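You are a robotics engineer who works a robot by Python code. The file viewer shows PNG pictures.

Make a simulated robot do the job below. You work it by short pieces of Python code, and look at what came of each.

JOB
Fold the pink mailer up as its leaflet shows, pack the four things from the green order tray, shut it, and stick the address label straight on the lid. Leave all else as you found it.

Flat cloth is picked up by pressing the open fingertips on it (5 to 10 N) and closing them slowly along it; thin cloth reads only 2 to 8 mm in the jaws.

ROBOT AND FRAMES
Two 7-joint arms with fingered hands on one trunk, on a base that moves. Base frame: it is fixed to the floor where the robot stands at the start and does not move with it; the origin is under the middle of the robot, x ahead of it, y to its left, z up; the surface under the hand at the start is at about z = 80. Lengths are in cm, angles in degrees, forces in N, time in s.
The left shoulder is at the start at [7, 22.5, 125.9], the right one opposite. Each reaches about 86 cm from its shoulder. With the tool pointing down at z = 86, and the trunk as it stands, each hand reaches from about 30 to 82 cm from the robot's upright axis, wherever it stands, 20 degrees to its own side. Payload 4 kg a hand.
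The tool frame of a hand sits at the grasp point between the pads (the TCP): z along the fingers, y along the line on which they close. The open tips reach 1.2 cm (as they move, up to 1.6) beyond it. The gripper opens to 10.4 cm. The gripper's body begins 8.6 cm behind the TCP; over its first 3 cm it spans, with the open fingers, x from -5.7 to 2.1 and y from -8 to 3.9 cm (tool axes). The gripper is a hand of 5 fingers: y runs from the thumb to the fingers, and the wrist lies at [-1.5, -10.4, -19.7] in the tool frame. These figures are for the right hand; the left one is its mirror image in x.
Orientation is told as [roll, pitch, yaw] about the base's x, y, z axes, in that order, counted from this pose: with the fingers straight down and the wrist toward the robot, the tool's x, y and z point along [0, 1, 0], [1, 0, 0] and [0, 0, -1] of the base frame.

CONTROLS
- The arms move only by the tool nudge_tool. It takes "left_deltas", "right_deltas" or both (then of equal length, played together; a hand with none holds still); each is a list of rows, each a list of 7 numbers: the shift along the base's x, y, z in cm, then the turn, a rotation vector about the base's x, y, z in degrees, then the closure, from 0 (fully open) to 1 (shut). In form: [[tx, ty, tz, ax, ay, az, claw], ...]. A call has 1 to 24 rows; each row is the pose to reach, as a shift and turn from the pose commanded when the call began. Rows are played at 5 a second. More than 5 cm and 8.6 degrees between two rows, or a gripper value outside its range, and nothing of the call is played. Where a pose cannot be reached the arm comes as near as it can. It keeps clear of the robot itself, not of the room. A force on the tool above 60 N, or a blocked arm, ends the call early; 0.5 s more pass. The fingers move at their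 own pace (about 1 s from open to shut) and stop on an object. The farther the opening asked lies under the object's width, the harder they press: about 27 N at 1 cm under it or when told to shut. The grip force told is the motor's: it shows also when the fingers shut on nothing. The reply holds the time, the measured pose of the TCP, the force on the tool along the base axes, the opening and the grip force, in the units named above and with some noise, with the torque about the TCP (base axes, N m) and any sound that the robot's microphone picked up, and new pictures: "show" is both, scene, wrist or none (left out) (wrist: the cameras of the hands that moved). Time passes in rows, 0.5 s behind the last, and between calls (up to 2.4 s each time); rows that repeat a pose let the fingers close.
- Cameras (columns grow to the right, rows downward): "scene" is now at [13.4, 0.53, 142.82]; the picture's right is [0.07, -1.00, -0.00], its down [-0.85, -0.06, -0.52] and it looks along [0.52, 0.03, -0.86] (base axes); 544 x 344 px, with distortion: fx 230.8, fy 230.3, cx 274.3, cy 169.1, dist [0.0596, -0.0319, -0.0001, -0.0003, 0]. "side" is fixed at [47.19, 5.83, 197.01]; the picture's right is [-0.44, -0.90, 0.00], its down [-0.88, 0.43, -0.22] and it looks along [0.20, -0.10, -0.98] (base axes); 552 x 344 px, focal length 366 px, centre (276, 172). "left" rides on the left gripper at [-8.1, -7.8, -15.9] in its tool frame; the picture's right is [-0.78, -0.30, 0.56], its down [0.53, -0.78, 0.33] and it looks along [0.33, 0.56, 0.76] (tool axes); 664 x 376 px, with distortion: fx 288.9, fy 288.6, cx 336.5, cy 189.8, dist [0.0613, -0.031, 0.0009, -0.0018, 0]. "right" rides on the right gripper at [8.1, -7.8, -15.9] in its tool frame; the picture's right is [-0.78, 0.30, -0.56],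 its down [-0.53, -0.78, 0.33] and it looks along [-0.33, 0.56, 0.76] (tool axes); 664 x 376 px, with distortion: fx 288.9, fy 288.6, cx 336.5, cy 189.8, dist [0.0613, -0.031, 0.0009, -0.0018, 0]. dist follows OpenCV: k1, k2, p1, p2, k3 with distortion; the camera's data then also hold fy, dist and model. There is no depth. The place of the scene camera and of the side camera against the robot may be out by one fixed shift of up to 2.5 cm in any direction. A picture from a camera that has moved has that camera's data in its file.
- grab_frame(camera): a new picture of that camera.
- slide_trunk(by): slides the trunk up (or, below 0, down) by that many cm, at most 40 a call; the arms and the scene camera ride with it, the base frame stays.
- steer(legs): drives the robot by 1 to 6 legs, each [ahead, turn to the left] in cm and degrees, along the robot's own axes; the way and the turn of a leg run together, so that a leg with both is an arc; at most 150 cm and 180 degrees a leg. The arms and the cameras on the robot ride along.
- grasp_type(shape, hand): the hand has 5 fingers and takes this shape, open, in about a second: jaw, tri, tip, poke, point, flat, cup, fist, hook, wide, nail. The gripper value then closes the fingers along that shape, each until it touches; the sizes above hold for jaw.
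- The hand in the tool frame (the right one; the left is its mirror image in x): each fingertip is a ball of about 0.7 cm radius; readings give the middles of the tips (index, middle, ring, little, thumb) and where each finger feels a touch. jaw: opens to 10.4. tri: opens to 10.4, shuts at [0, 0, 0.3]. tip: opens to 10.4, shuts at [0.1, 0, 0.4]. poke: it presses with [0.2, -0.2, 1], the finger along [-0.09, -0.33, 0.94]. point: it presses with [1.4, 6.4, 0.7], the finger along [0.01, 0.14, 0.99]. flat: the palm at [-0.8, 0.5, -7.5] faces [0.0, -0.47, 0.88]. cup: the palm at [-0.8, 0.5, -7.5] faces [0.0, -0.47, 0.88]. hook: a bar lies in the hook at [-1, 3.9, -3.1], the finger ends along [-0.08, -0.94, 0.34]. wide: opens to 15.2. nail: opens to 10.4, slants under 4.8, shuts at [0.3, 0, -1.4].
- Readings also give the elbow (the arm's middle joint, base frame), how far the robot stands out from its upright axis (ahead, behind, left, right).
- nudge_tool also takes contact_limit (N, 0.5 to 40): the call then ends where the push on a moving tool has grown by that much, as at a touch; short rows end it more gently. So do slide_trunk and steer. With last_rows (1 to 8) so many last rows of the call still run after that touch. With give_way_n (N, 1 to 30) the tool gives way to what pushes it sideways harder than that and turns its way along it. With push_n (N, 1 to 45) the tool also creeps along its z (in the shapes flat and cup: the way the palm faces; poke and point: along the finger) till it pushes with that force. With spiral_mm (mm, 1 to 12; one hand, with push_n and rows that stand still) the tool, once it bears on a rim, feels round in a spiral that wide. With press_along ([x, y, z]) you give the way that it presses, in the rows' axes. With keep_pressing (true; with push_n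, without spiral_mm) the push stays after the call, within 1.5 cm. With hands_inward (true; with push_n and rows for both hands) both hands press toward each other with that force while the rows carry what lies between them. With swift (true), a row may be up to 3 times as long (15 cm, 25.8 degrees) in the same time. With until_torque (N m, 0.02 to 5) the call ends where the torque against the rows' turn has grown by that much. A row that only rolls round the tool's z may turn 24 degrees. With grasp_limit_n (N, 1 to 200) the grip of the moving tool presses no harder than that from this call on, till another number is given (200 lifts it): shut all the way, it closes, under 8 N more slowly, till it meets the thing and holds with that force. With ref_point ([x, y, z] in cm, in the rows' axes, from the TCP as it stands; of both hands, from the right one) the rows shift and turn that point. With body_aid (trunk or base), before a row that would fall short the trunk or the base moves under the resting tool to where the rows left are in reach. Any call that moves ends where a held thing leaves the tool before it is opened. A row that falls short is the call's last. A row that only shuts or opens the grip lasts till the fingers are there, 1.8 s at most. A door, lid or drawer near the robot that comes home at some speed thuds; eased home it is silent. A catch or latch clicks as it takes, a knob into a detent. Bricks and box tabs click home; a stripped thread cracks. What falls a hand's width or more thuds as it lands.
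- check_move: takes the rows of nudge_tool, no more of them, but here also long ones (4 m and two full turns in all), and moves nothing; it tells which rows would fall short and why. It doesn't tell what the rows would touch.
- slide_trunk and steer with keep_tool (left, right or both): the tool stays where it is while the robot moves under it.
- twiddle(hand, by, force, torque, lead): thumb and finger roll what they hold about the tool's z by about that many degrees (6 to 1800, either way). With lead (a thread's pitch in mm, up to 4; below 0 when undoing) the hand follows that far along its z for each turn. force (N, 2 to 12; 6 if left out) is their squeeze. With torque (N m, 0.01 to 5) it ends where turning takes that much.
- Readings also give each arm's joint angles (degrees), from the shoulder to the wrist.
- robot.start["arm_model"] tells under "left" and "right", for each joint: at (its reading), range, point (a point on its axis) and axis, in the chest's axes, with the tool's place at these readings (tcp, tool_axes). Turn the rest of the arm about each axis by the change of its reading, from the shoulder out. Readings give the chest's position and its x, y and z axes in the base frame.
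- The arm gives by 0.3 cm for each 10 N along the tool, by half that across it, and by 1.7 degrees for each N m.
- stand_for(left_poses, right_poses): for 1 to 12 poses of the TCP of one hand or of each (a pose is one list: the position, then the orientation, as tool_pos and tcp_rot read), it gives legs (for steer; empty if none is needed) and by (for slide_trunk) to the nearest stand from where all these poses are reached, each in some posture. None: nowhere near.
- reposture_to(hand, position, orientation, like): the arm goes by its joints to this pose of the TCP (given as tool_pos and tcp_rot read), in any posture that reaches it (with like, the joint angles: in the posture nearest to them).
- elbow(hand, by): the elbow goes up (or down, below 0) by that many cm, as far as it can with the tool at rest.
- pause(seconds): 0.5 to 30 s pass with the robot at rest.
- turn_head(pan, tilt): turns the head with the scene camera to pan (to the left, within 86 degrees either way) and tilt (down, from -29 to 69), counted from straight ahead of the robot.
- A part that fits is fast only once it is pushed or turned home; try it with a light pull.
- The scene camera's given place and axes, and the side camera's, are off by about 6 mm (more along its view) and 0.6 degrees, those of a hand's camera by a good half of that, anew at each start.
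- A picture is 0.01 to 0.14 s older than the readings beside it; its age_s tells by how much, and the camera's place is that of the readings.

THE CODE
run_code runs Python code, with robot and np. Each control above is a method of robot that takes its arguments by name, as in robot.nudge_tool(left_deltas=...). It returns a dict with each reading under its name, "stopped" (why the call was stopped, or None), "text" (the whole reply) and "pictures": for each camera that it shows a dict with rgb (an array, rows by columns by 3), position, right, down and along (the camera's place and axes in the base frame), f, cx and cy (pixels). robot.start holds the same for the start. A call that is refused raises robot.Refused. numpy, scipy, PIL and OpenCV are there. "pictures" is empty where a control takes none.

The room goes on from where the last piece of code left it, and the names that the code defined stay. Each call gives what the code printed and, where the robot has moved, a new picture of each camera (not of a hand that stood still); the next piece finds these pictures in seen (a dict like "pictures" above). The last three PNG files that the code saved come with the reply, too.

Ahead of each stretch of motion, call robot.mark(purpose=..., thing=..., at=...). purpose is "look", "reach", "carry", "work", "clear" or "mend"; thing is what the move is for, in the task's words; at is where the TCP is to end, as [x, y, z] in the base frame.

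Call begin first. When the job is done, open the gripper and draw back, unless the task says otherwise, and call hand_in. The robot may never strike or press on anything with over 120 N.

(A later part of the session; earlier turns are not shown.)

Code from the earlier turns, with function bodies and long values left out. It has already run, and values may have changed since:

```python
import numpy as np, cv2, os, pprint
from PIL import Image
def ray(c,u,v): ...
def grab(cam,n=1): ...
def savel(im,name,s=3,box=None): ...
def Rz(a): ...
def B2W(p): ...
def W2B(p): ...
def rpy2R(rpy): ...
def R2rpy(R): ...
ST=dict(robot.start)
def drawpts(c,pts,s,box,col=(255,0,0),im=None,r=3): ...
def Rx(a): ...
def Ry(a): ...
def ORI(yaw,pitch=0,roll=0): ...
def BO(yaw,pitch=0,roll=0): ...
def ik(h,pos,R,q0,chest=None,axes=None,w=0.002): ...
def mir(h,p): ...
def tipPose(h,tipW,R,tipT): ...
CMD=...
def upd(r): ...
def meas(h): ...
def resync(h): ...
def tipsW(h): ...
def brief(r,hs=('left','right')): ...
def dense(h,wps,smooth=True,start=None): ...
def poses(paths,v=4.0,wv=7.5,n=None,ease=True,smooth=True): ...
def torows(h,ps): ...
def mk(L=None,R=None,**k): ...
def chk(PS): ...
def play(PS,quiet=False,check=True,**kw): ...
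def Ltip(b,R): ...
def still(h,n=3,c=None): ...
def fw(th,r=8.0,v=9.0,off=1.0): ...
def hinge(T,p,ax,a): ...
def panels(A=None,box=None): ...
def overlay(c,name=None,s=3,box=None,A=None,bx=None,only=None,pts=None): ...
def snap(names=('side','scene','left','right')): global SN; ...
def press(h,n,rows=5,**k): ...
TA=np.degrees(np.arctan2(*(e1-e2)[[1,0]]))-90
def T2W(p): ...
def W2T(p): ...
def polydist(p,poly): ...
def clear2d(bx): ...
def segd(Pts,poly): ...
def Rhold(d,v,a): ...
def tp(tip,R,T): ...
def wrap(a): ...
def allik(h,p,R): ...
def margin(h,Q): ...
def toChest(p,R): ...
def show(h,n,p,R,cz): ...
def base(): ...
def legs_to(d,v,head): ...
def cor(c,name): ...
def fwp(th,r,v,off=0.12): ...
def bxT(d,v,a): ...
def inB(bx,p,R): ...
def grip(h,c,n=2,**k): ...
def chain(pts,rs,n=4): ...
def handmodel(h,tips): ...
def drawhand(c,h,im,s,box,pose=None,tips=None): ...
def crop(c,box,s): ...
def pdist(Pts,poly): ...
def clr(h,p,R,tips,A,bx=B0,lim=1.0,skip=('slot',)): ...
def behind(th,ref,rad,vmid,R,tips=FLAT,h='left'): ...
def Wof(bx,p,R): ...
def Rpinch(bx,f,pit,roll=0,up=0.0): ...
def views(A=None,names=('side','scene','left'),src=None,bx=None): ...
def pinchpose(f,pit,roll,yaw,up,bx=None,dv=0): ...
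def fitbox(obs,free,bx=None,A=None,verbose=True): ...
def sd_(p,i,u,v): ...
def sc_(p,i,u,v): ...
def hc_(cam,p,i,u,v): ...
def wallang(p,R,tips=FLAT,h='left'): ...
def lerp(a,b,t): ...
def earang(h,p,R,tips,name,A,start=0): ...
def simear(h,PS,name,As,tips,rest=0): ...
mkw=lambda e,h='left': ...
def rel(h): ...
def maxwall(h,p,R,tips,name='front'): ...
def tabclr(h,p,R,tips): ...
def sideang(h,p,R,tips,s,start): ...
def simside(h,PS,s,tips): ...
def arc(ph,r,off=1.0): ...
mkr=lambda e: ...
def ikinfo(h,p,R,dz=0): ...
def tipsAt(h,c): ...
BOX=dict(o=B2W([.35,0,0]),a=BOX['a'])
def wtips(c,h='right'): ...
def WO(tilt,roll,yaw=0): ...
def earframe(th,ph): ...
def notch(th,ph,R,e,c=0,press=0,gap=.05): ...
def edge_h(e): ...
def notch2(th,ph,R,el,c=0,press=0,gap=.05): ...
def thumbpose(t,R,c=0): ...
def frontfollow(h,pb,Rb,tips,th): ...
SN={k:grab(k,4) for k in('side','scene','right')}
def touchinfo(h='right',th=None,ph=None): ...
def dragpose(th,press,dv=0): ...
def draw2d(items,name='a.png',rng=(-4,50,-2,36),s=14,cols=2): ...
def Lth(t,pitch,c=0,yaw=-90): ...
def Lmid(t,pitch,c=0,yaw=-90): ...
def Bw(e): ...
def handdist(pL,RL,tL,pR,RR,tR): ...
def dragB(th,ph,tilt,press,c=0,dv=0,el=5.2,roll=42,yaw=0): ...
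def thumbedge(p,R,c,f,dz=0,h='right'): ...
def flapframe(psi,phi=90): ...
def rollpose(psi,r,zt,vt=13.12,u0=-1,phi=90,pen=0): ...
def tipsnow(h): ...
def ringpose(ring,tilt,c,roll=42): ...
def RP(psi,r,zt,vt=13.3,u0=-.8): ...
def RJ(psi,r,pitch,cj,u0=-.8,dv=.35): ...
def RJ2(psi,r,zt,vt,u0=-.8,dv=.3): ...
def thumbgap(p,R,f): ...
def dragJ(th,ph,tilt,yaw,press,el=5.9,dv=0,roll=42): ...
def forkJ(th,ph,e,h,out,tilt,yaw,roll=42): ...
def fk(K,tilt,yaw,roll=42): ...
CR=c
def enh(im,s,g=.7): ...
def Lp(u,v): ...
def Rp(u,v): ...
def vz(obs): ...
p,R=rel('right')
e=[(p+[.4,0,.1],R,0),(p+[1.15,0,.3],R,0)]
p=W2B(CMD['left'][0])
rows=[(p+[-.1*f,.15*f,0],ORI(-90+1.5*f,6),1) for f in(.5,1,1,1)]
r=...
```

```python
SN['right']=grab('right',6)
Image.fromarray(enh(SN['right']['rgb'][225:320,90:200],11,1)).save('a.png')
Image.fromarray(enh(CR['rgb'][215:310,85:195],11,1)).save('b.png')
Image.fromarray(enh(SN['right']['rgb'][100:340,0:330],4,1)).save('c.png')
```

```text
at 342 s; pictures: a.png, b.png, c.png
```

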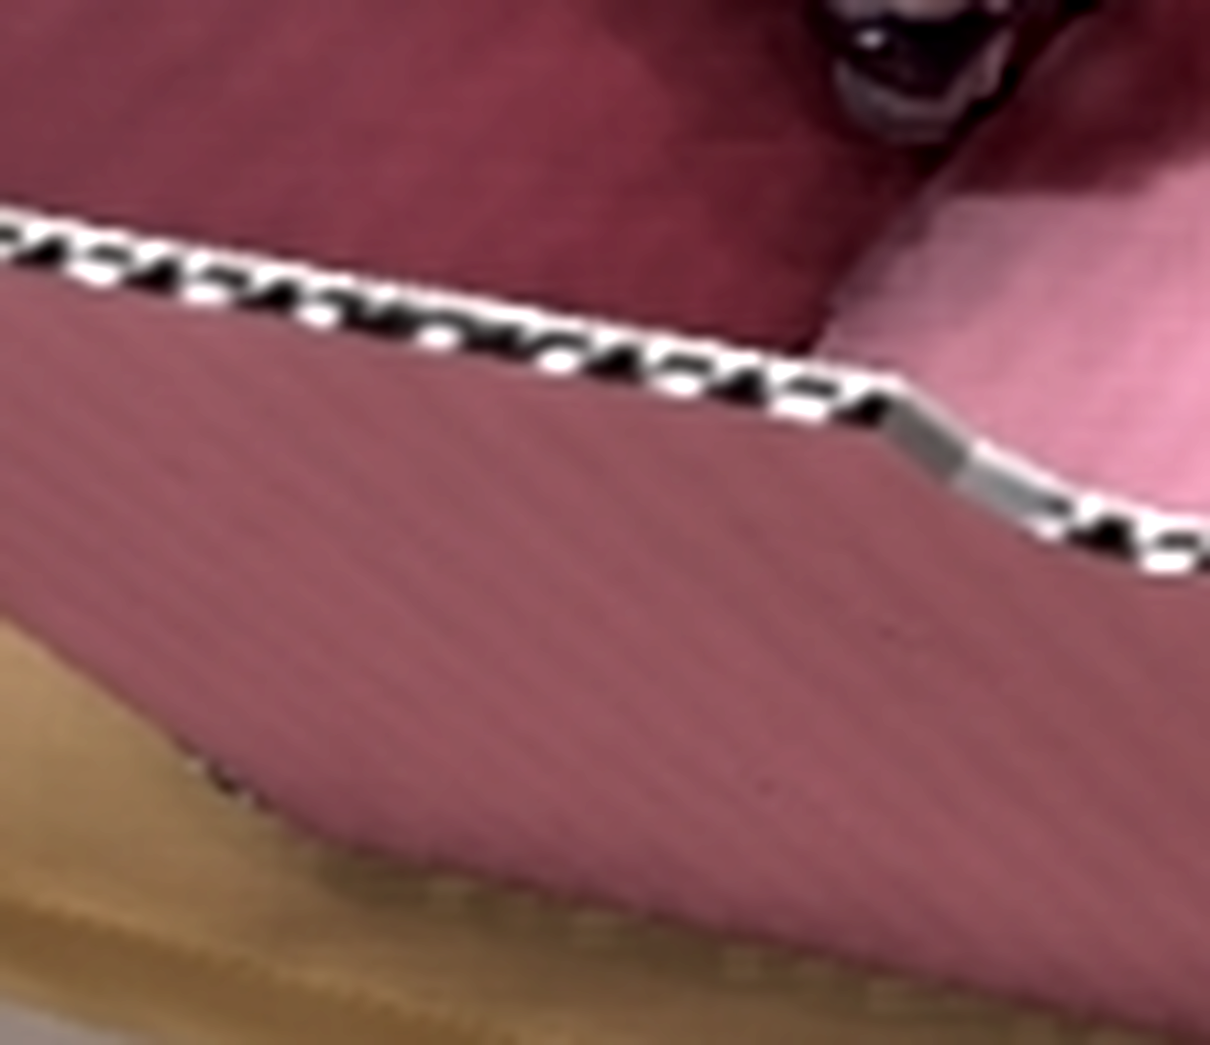

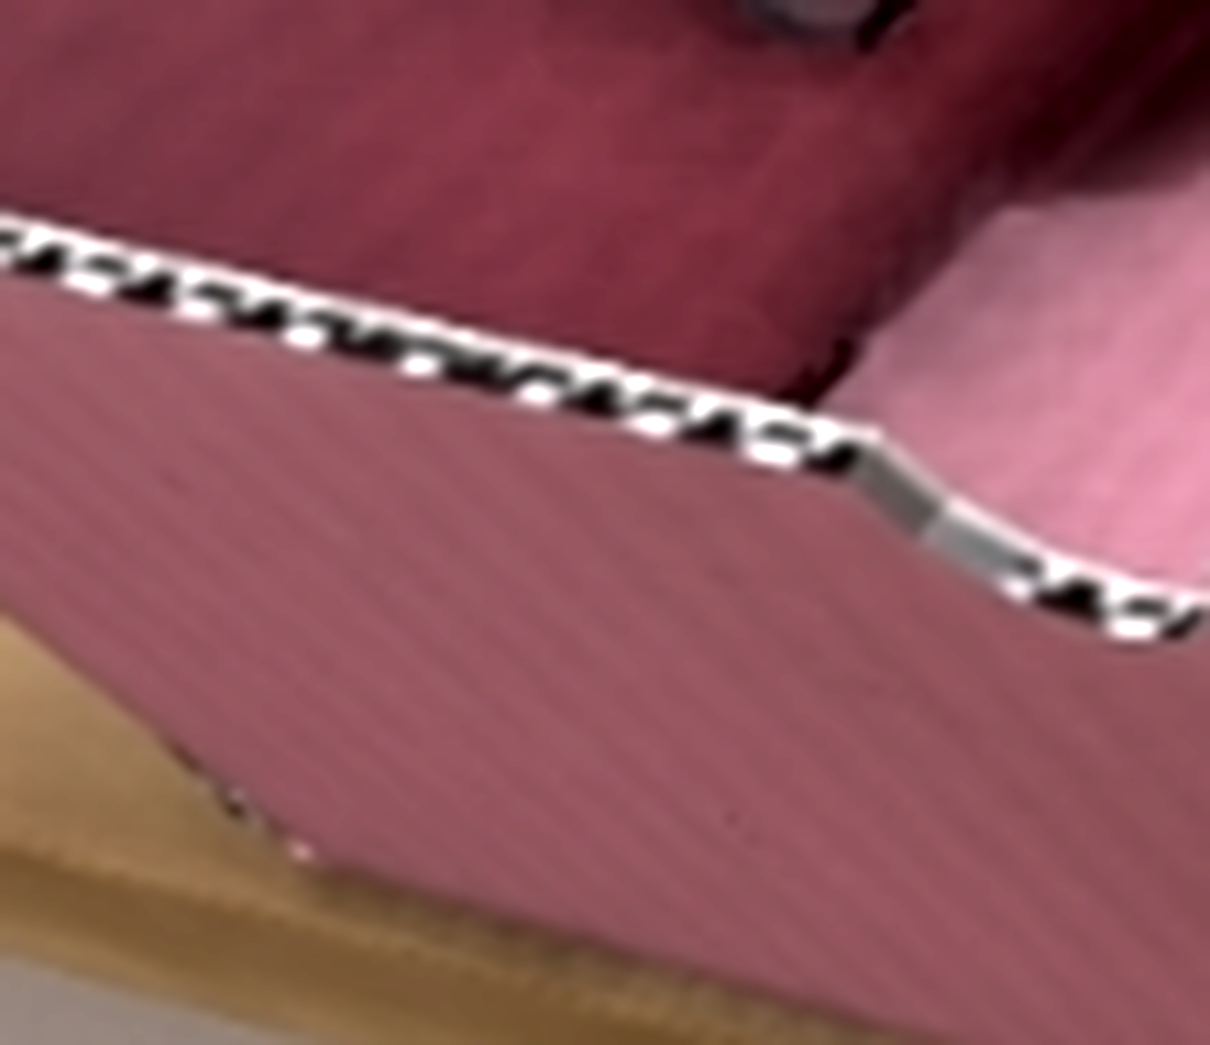

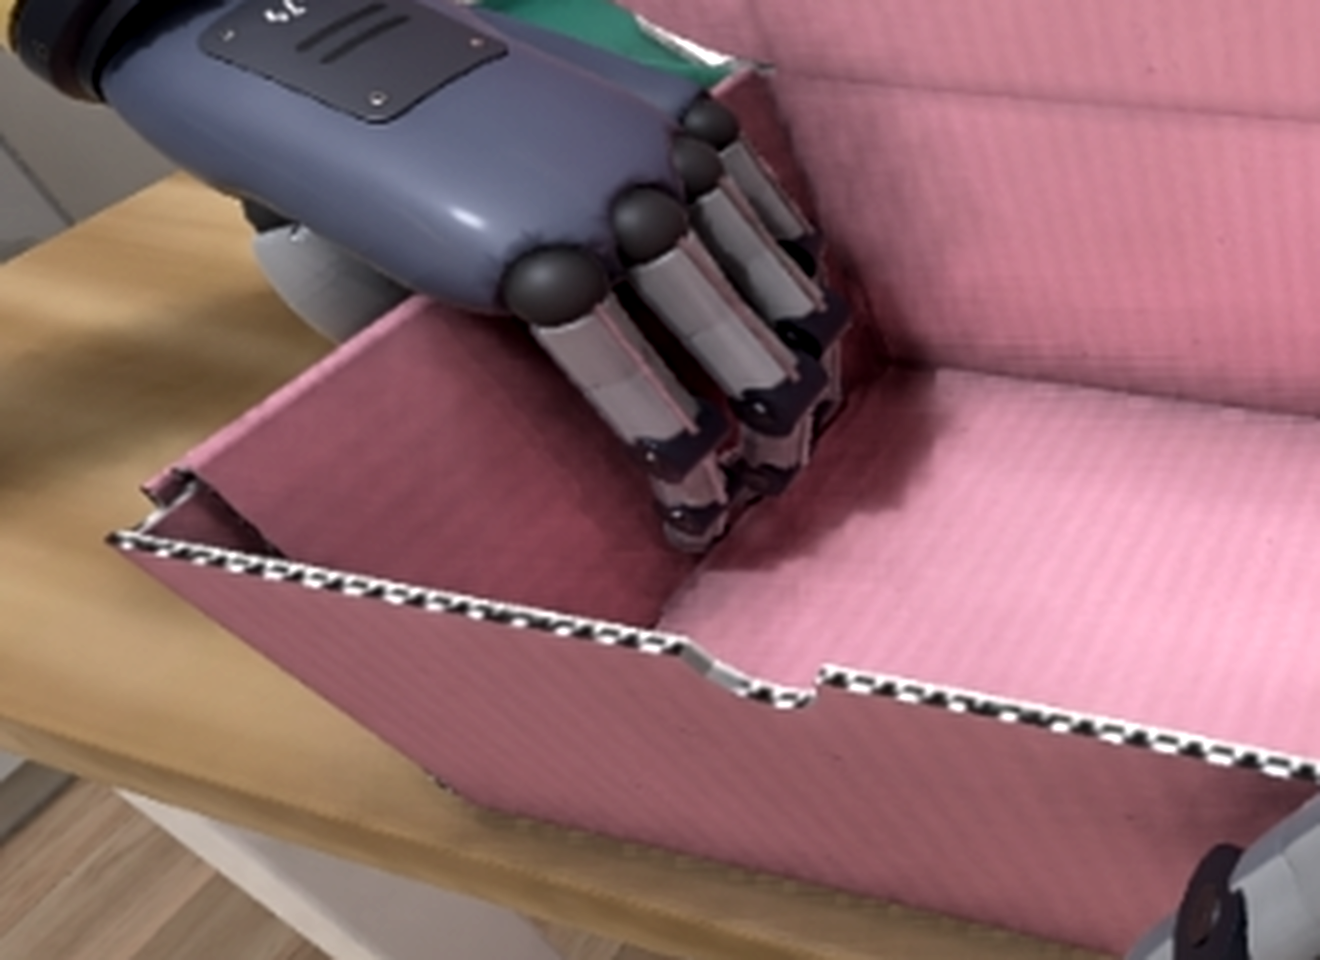

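```python
def pix(u,v,x0,y0,s): return x0+(u+.5)/s-.5,y0+(v+.5)/s-.5
def onz(c,uv,z):
    o=c['position'];d=ray(c,*uv);return o+d*(80+z-o[2])/d[2]
for nm,c,org,A_,L_,B_ in [('now',cor(SN['right'],'right'),(90,225),(305,835),[(350,850),(1200,1035)],[(830,320),(812,355),(900,215)]),('first',cor(CR,'right'),(85,215),(310,868),[(350,880),(930,1035)],[(820,400),(865,350),(1000,210)])]:
    A=onz(c,pix(*A_,*org,11),.05);L0,L1=[onz(c,pix(*q,*org,11),.05) for q in L_];ev=(L0-L1)/np.linalg.norm(L0-L1);eu=np.array([ev[1],-ev[0],0])
    print(nm,'yaw-TA',np.degrees(np.arctan2(eu[1],eu[0]))-TA,'A box',W2B(A).round(2))
    for q in B_:
        X=onz(c,pix(*q,*org,11),.28);print('  du,dv',((X-A)@eu).round(2),((X-A)@ev).round(2))
c=cor(SN['right'],'right')
r0,r1=onz(c,pix(190,470,0,100,4),10.35),onz(c,pix(742,75,0,100,4),10.35);print('ridge yaw-TA',np.degrees(np.arctan2(*(r1-r0)[[1,0]]))-TA,np.linalg.norm(r1-r0))
b0,b1=onz(c,pix(930,365,0,100,4),.28),onz(c,pix(1315,413,0,100,4),.28);print('back line yaw-TA',np.degrees(np.arctan2(*(b0-b1)[[1,0]]))-90-TA)
A=onz(c,pix(305,835,90,225,11),.05);X=onz(c,pix(890,357,0,100,4),.3);a_=np.radians(TA+2);print('back corner',(X-A)@[np.cos(a_),np.sin(a_),0],(X-A)@[-np.sin(a_),np.cos(a_),0])
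print('ridge',(r0-A)@[-np.sin(a_),np.cos(a_),0],(r1-A)@[-np.sin(a_),np.cos(a_),0])
```

```text
now yaw-TA 1.8699808985359745 A box [-7.4 11.7 -0.1]
  du,dv 5.21 -0.91
  du,dv 4.83 -1.02
  du,dv 6.43 -0.72
first yaw-TA -0.5327233447203454 A box [-8.09 12.27 -0.1 ]
  du,dv 4.83 -0.84
  du,dv 5.42 -0.83
  du,dv 7.18 -0.87
ridge yaw-TA 1.4895517222999324 14.8653299737406
back line yaw-TA 2.5523395348448403
back corner 15.717021691234057 -1.2229652036042171
ridge -0.3437363983388022 -0.4761699173630654
at 342 s; pictures: none, as the robot has not moved
```

```python
r=press('left',40,rows=6,grasp_limit_n=200);print(r['text'] if 'click' in r['text'] else 'no click',ST['left_moment']);touchinfo('left');print(ST['left_fingertips'])
SN['left']=grab('left',2);SN['right']=grab('right',4)
Image.fromarray(enh(SN['right']['rgb'][180:270,145:235],12)).save('a.png')
Image.fromarray(enh(SN['right']['rgb'][200:255,10:75],17,1)).save('b.png')
Image.fromarray(enh(SN['right']['rgb'][225:320,90:200],11,1)).save('c.png')
```

```text
> left_mean force: [-0.2, 8.42, 40.12]
 > left_still pressing with: 40
 > left_touch: [[-0.43, 0.28, 0.25], [1.03, 0.31, 0.18], [2.64, 0.18, -0.21], [4.39, 0.27, -1.23], [0.01, -0.78, 0.27]]
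 > right_mean force: [0.22, -0.77, 0.16]
 > left joints allow a turn about the tool's z of: [160.0, -130.0]
left pos [58.14, 22.92, 82.37] B [ 0.2 11.6  2.2] rot [1.7, -6.0, -120.9] F [-0.5, 8.5, 39.3] w 0.77 g 27.3 q [22, 37, -40, 103, 74, -66, -53]
no click [0.03, -0.99, -0.22]
index [-0.43, 0.28, 0.25] box [-0.24 11.34  1.99] 
middle [1.03, 0.31, 0.18] box [ 1.21 11.34  2.1 ] 
ring [2.64, 0.18, -0.21] box [ 2.81 11.54  2.53] 
little [4.39, 0.27, -1.23] box [ 4.53 11.6   3.6 ] 
thumb [0.01, -0.78, 0.27] box [ 0.18 12.4   1.87] 
F box [-4.9  7.  39.3]
[[-0.4, 0.7, 0.23], [1.15, 0.81, 0.21], [2.69, 0.92, -0.13], [4.39, 0.81, -1.11], [-0.1, -1.15, 0.14]]
at 343 s; pictures: scene, left, side, a.png, b.png, c.png
```

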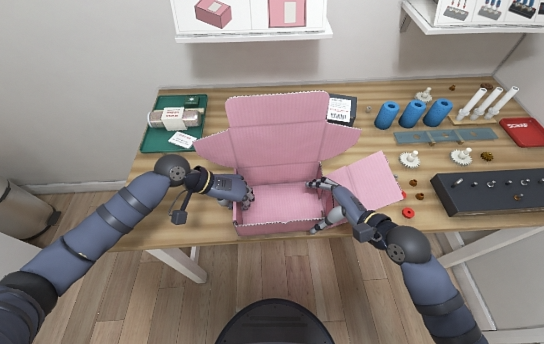

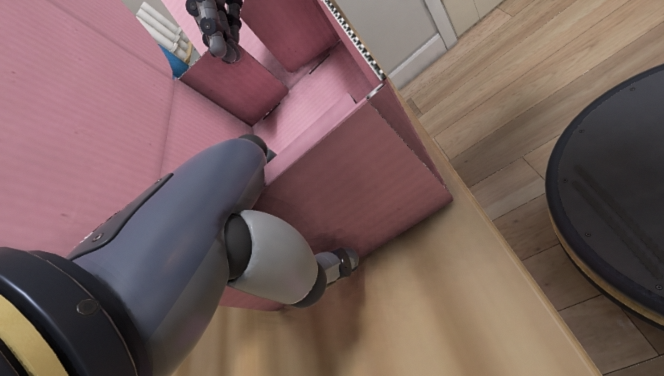

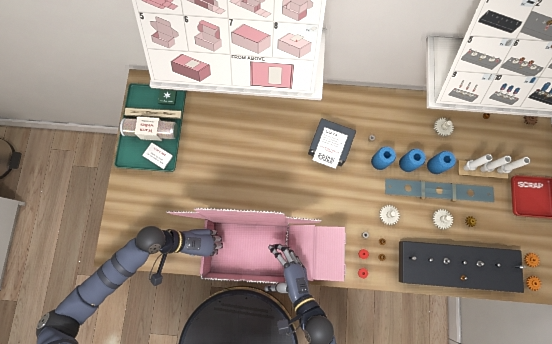

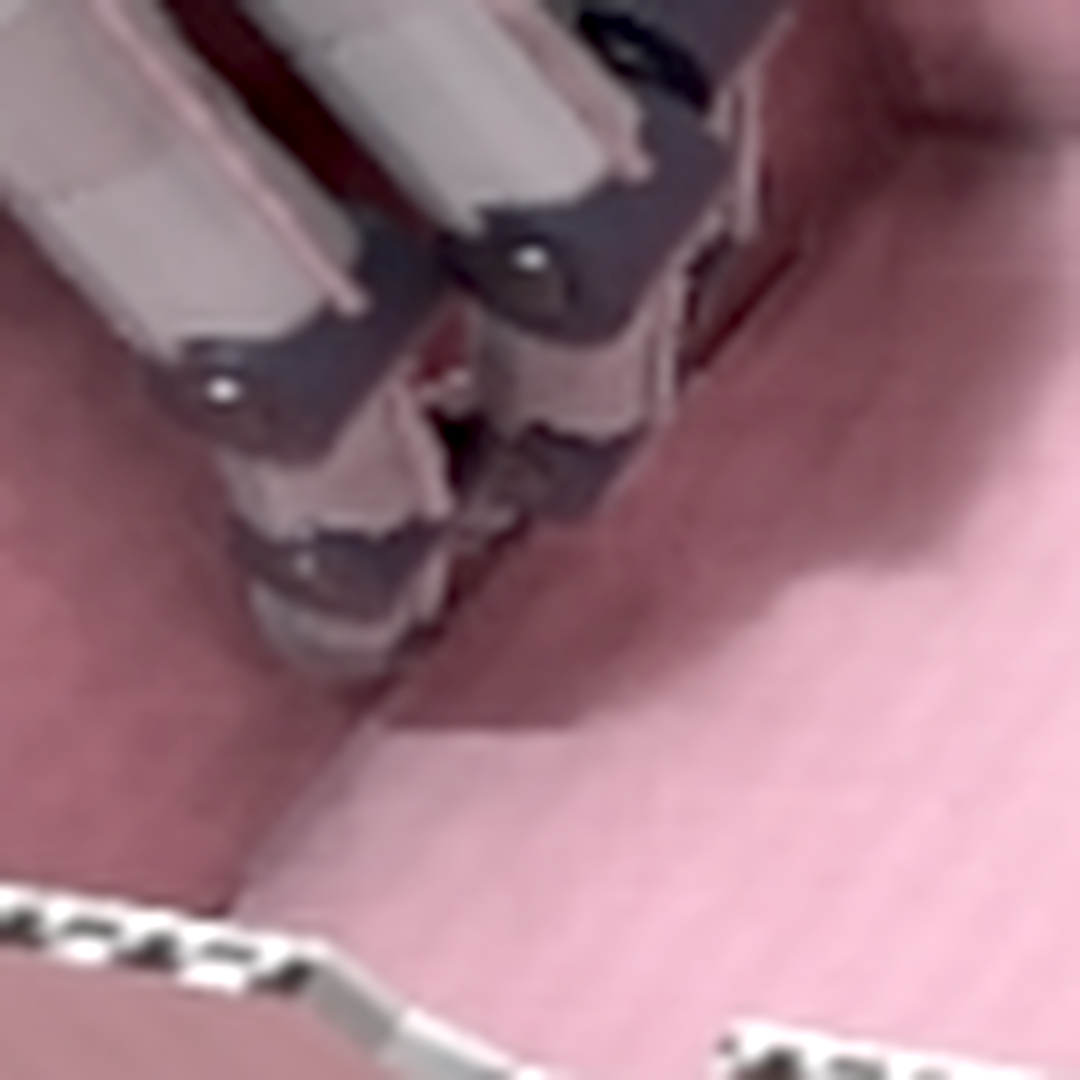

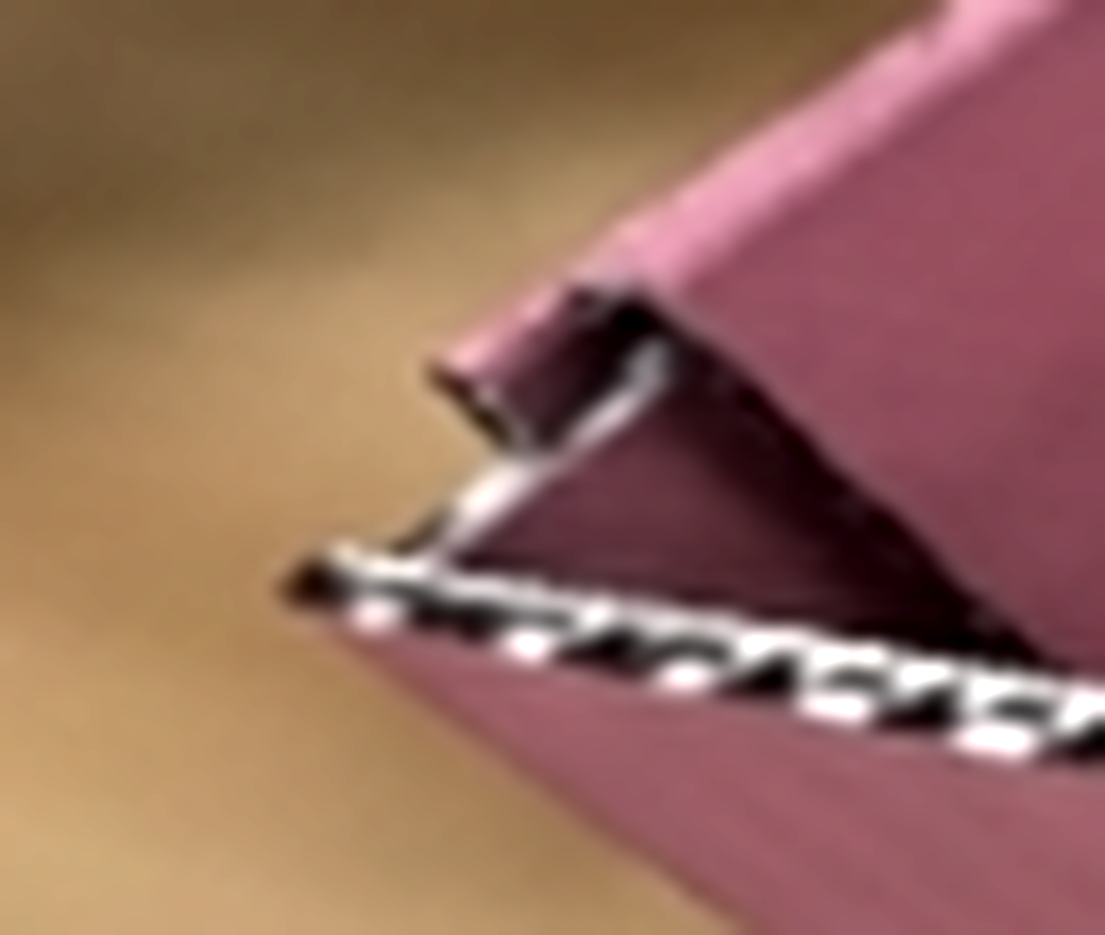

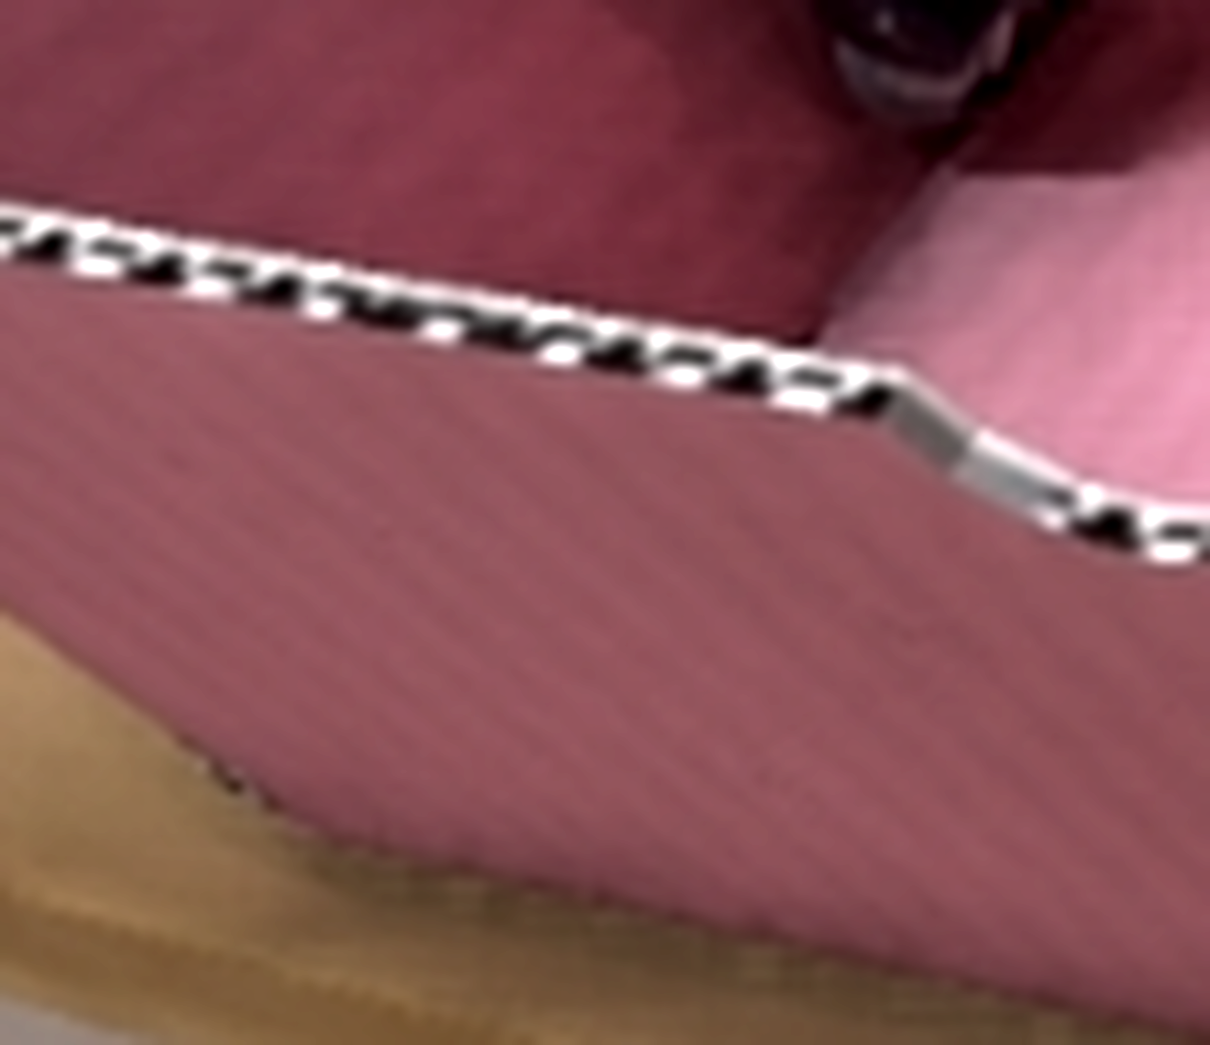

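```python
p,R=rel('left');print(p)
R1=ORI(-90+1.5,6)
rows=[(p+[0,.1,0],R,.85),(p+[0,.15,0],R,.78),(p+[0,.2,.3],R1,.75),(p+[0,.2,.7],R1,.75),(p+[0,.2,.9],R1,.75)]
robot.mark(purpose='clear',thing='left inner flap of the pink mailer',at=inB(BOX,*rows[-1][:2])[0].tolist())
resync('left');r=play({'left':Bw(rows)});touchinfo('left');print(ST['left_fingertips'])
if r['stopped']: resync('right')
snap();Image.fromarray(enh(SN['right']['rgb'][180:270,145:235],12)).save('a.png')
Image.fromarray(enh(SN['right']['rgb'][200:255,10:75],17,1)).save('b.png')
Image.fromarray(enh(SN['right']['rgb'][100:340,0:330],4,1)).save('c.png')
```

```text
[ 0.17 11.65  2.22]
5 rows: every row is in reach
 > right_touch: [-, -, [-3.51, 6.22, -1.5], [-3.94, 5.7, -1.45], -]
 > left joints allow a turn about the tool's z of: [160.0, -140.0]
left pos [57.9, 22.93, 82.48] B [-0.  11.5  2.3] rot [0.3, -6.5, -120.2] F [-5.0, 0.5, 19.4] w 2.42 g 0.0 q [22, 37, -40, 102, 75, -66, -52]
index [-0.43, 0.28, 0.25] box [-0.46 11.21  2.11] 
middle [1.03, 0.31, 0.18] box [ 1.   11.23  2.19] 
ring [2.64, 0.18, -0.21] box [ 2.61 11.45  2.57] 
little [4.39, 0.27, -1.23] box [ 4.35 11.53  3.61] 
thumb [0.01, -0.78, 0.27] box [-0.05 12.28  1.97] 
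F box [-4.5 -2.2 19.4]
[[-0.57, 1.97, 0.37], [1.14, 1.98, 0.4], [2.75, 2.0, 0.08], [4.45, 2.18, -1.12], [0.01, -2.07, 0.31]]
at 345 s; pictures: scene, left, side, a.png, b.png, c.png
```

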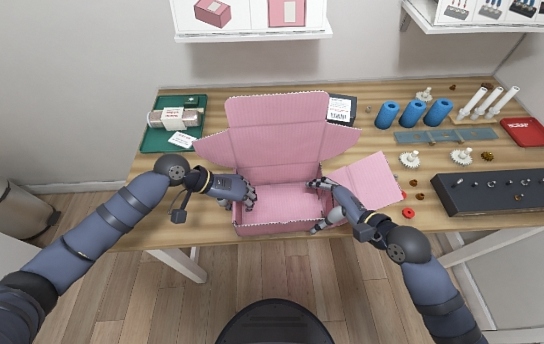

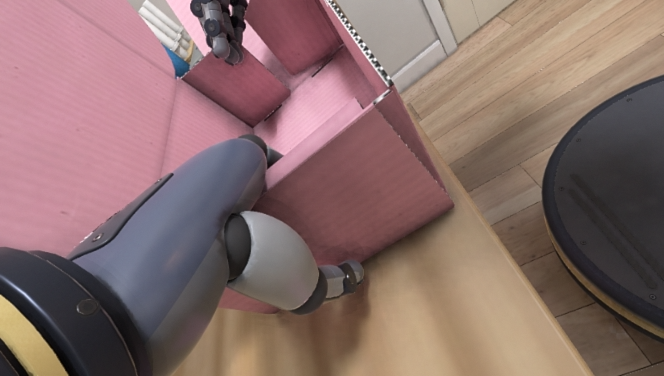

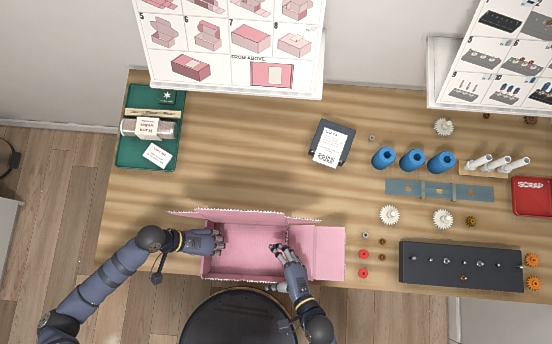

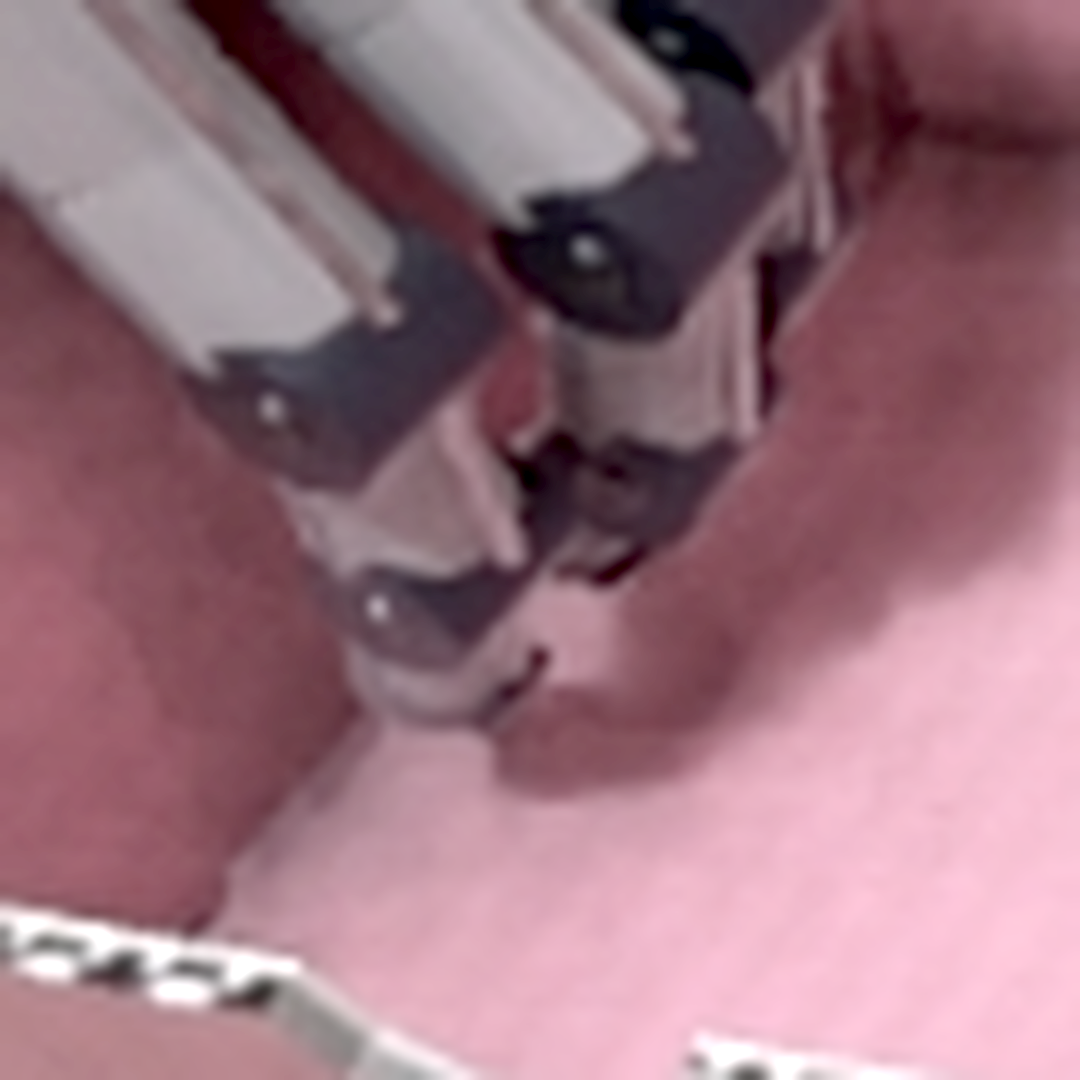

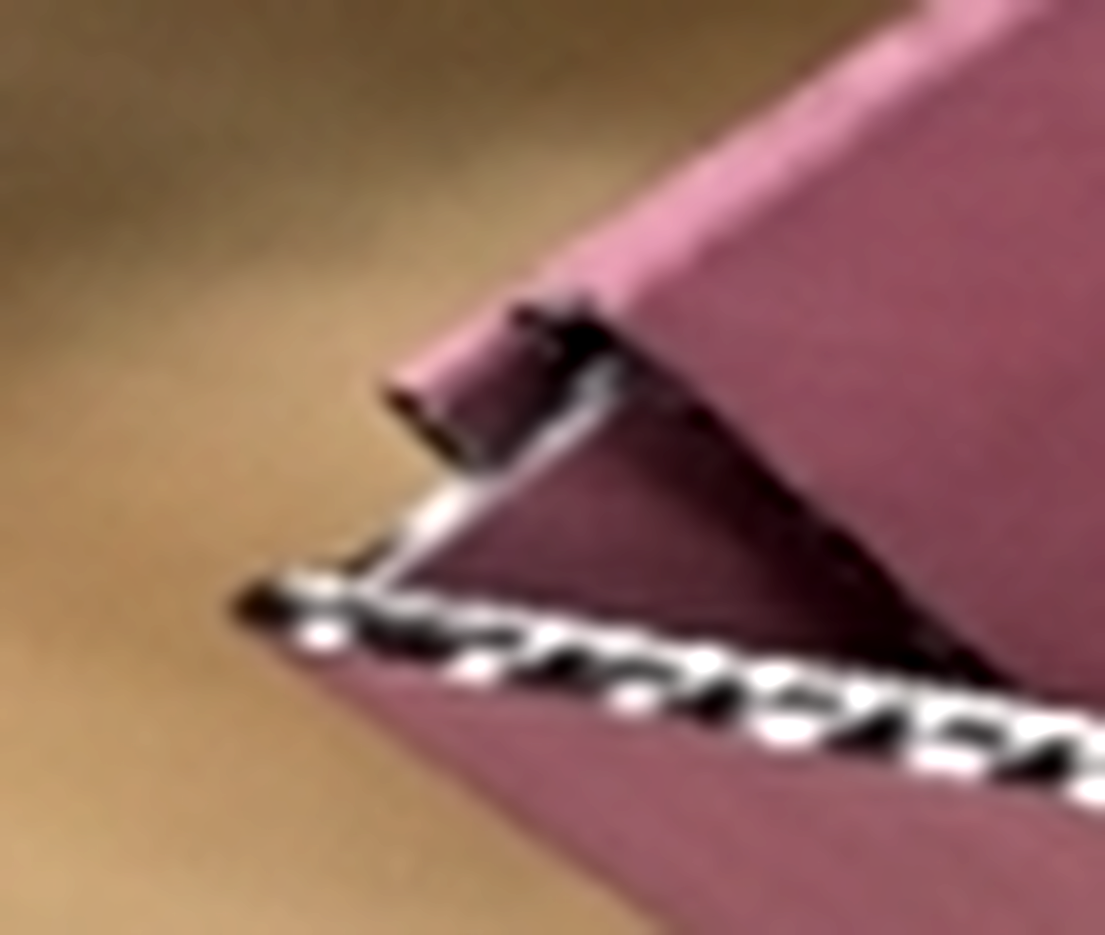

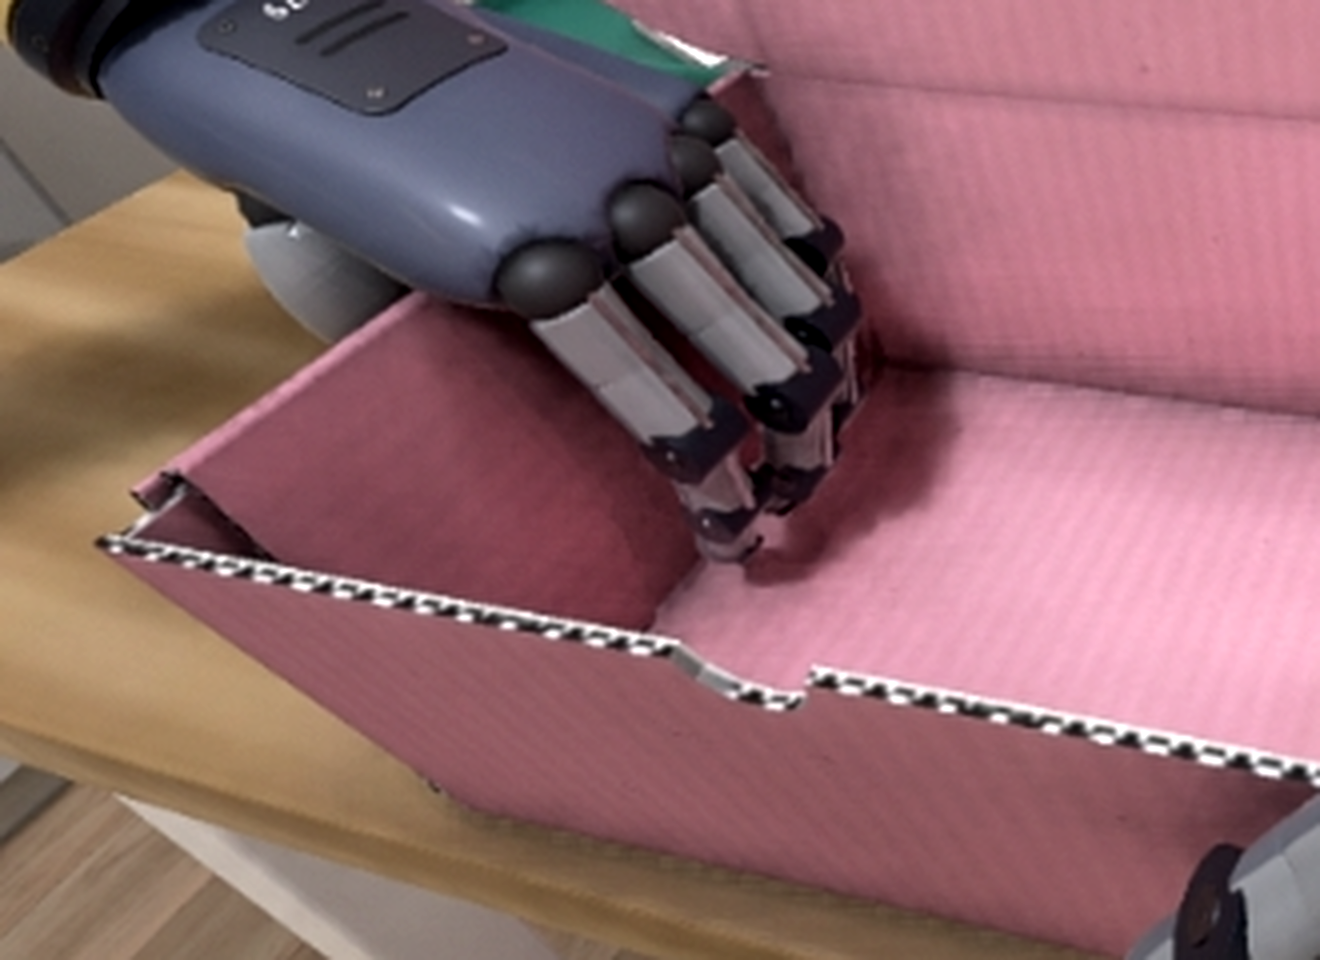

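```python
p=W2B(CMD['left'][0])
rows=[(p+[0,.05*i,.35*i],R1,.75) for i in (1,2,3,4,4.5)]
robot.mark(purpose='clear',thing='left inner flap of the pink mailer',at=inB(BOX,*rows[-1][:2])[0].tolist())
r=play({'left':Bw(rows)});print(ST['left_fingertips'])
if r['stopped']: resync('right')
resync('left')
snap();Image.fromarray(enh(SN['right']['rgb'][180:270,145:235],12)).save('a.png')
Image.fromarray(enh(SN['right']['rgb'][200:255,10:75],17,1)).save('b.png')
Image.fromarray(enh(SN['right']['rgb'][100:340,0:330],4,1)).save('c.png')
```

```text
5 rows: every row is in reach
 > left_touch: [-, [1.09, 1.38, 0.45], -, -, -]
 > right_touch: [-, -, [-3.49, 6.2, -1.44], [-3.95, 5.77, -1.58], -]
 > left joints allow a turn about the tool's z of: [160.0, -150.0]
left pos [58.14, 23.38, 82.84] B [-0.1 12.   2.7] rot [-2.4, -6.4, -119.5] F [-0.5, -1.0, 0.5] w 2.46 g 0.1 q [23, 37, -40, 102, 77, -68, -51]
[[-0.57, 1.97, 0.37], [1.14, 1.98, 0.4], [2.75, 2.0, 0.08], [4.21, 2.21, -1.27], [0.01, -2.07, 0.31]]
at 346 s; pictures: scene, left, side, a.png, b.png, c.png
```

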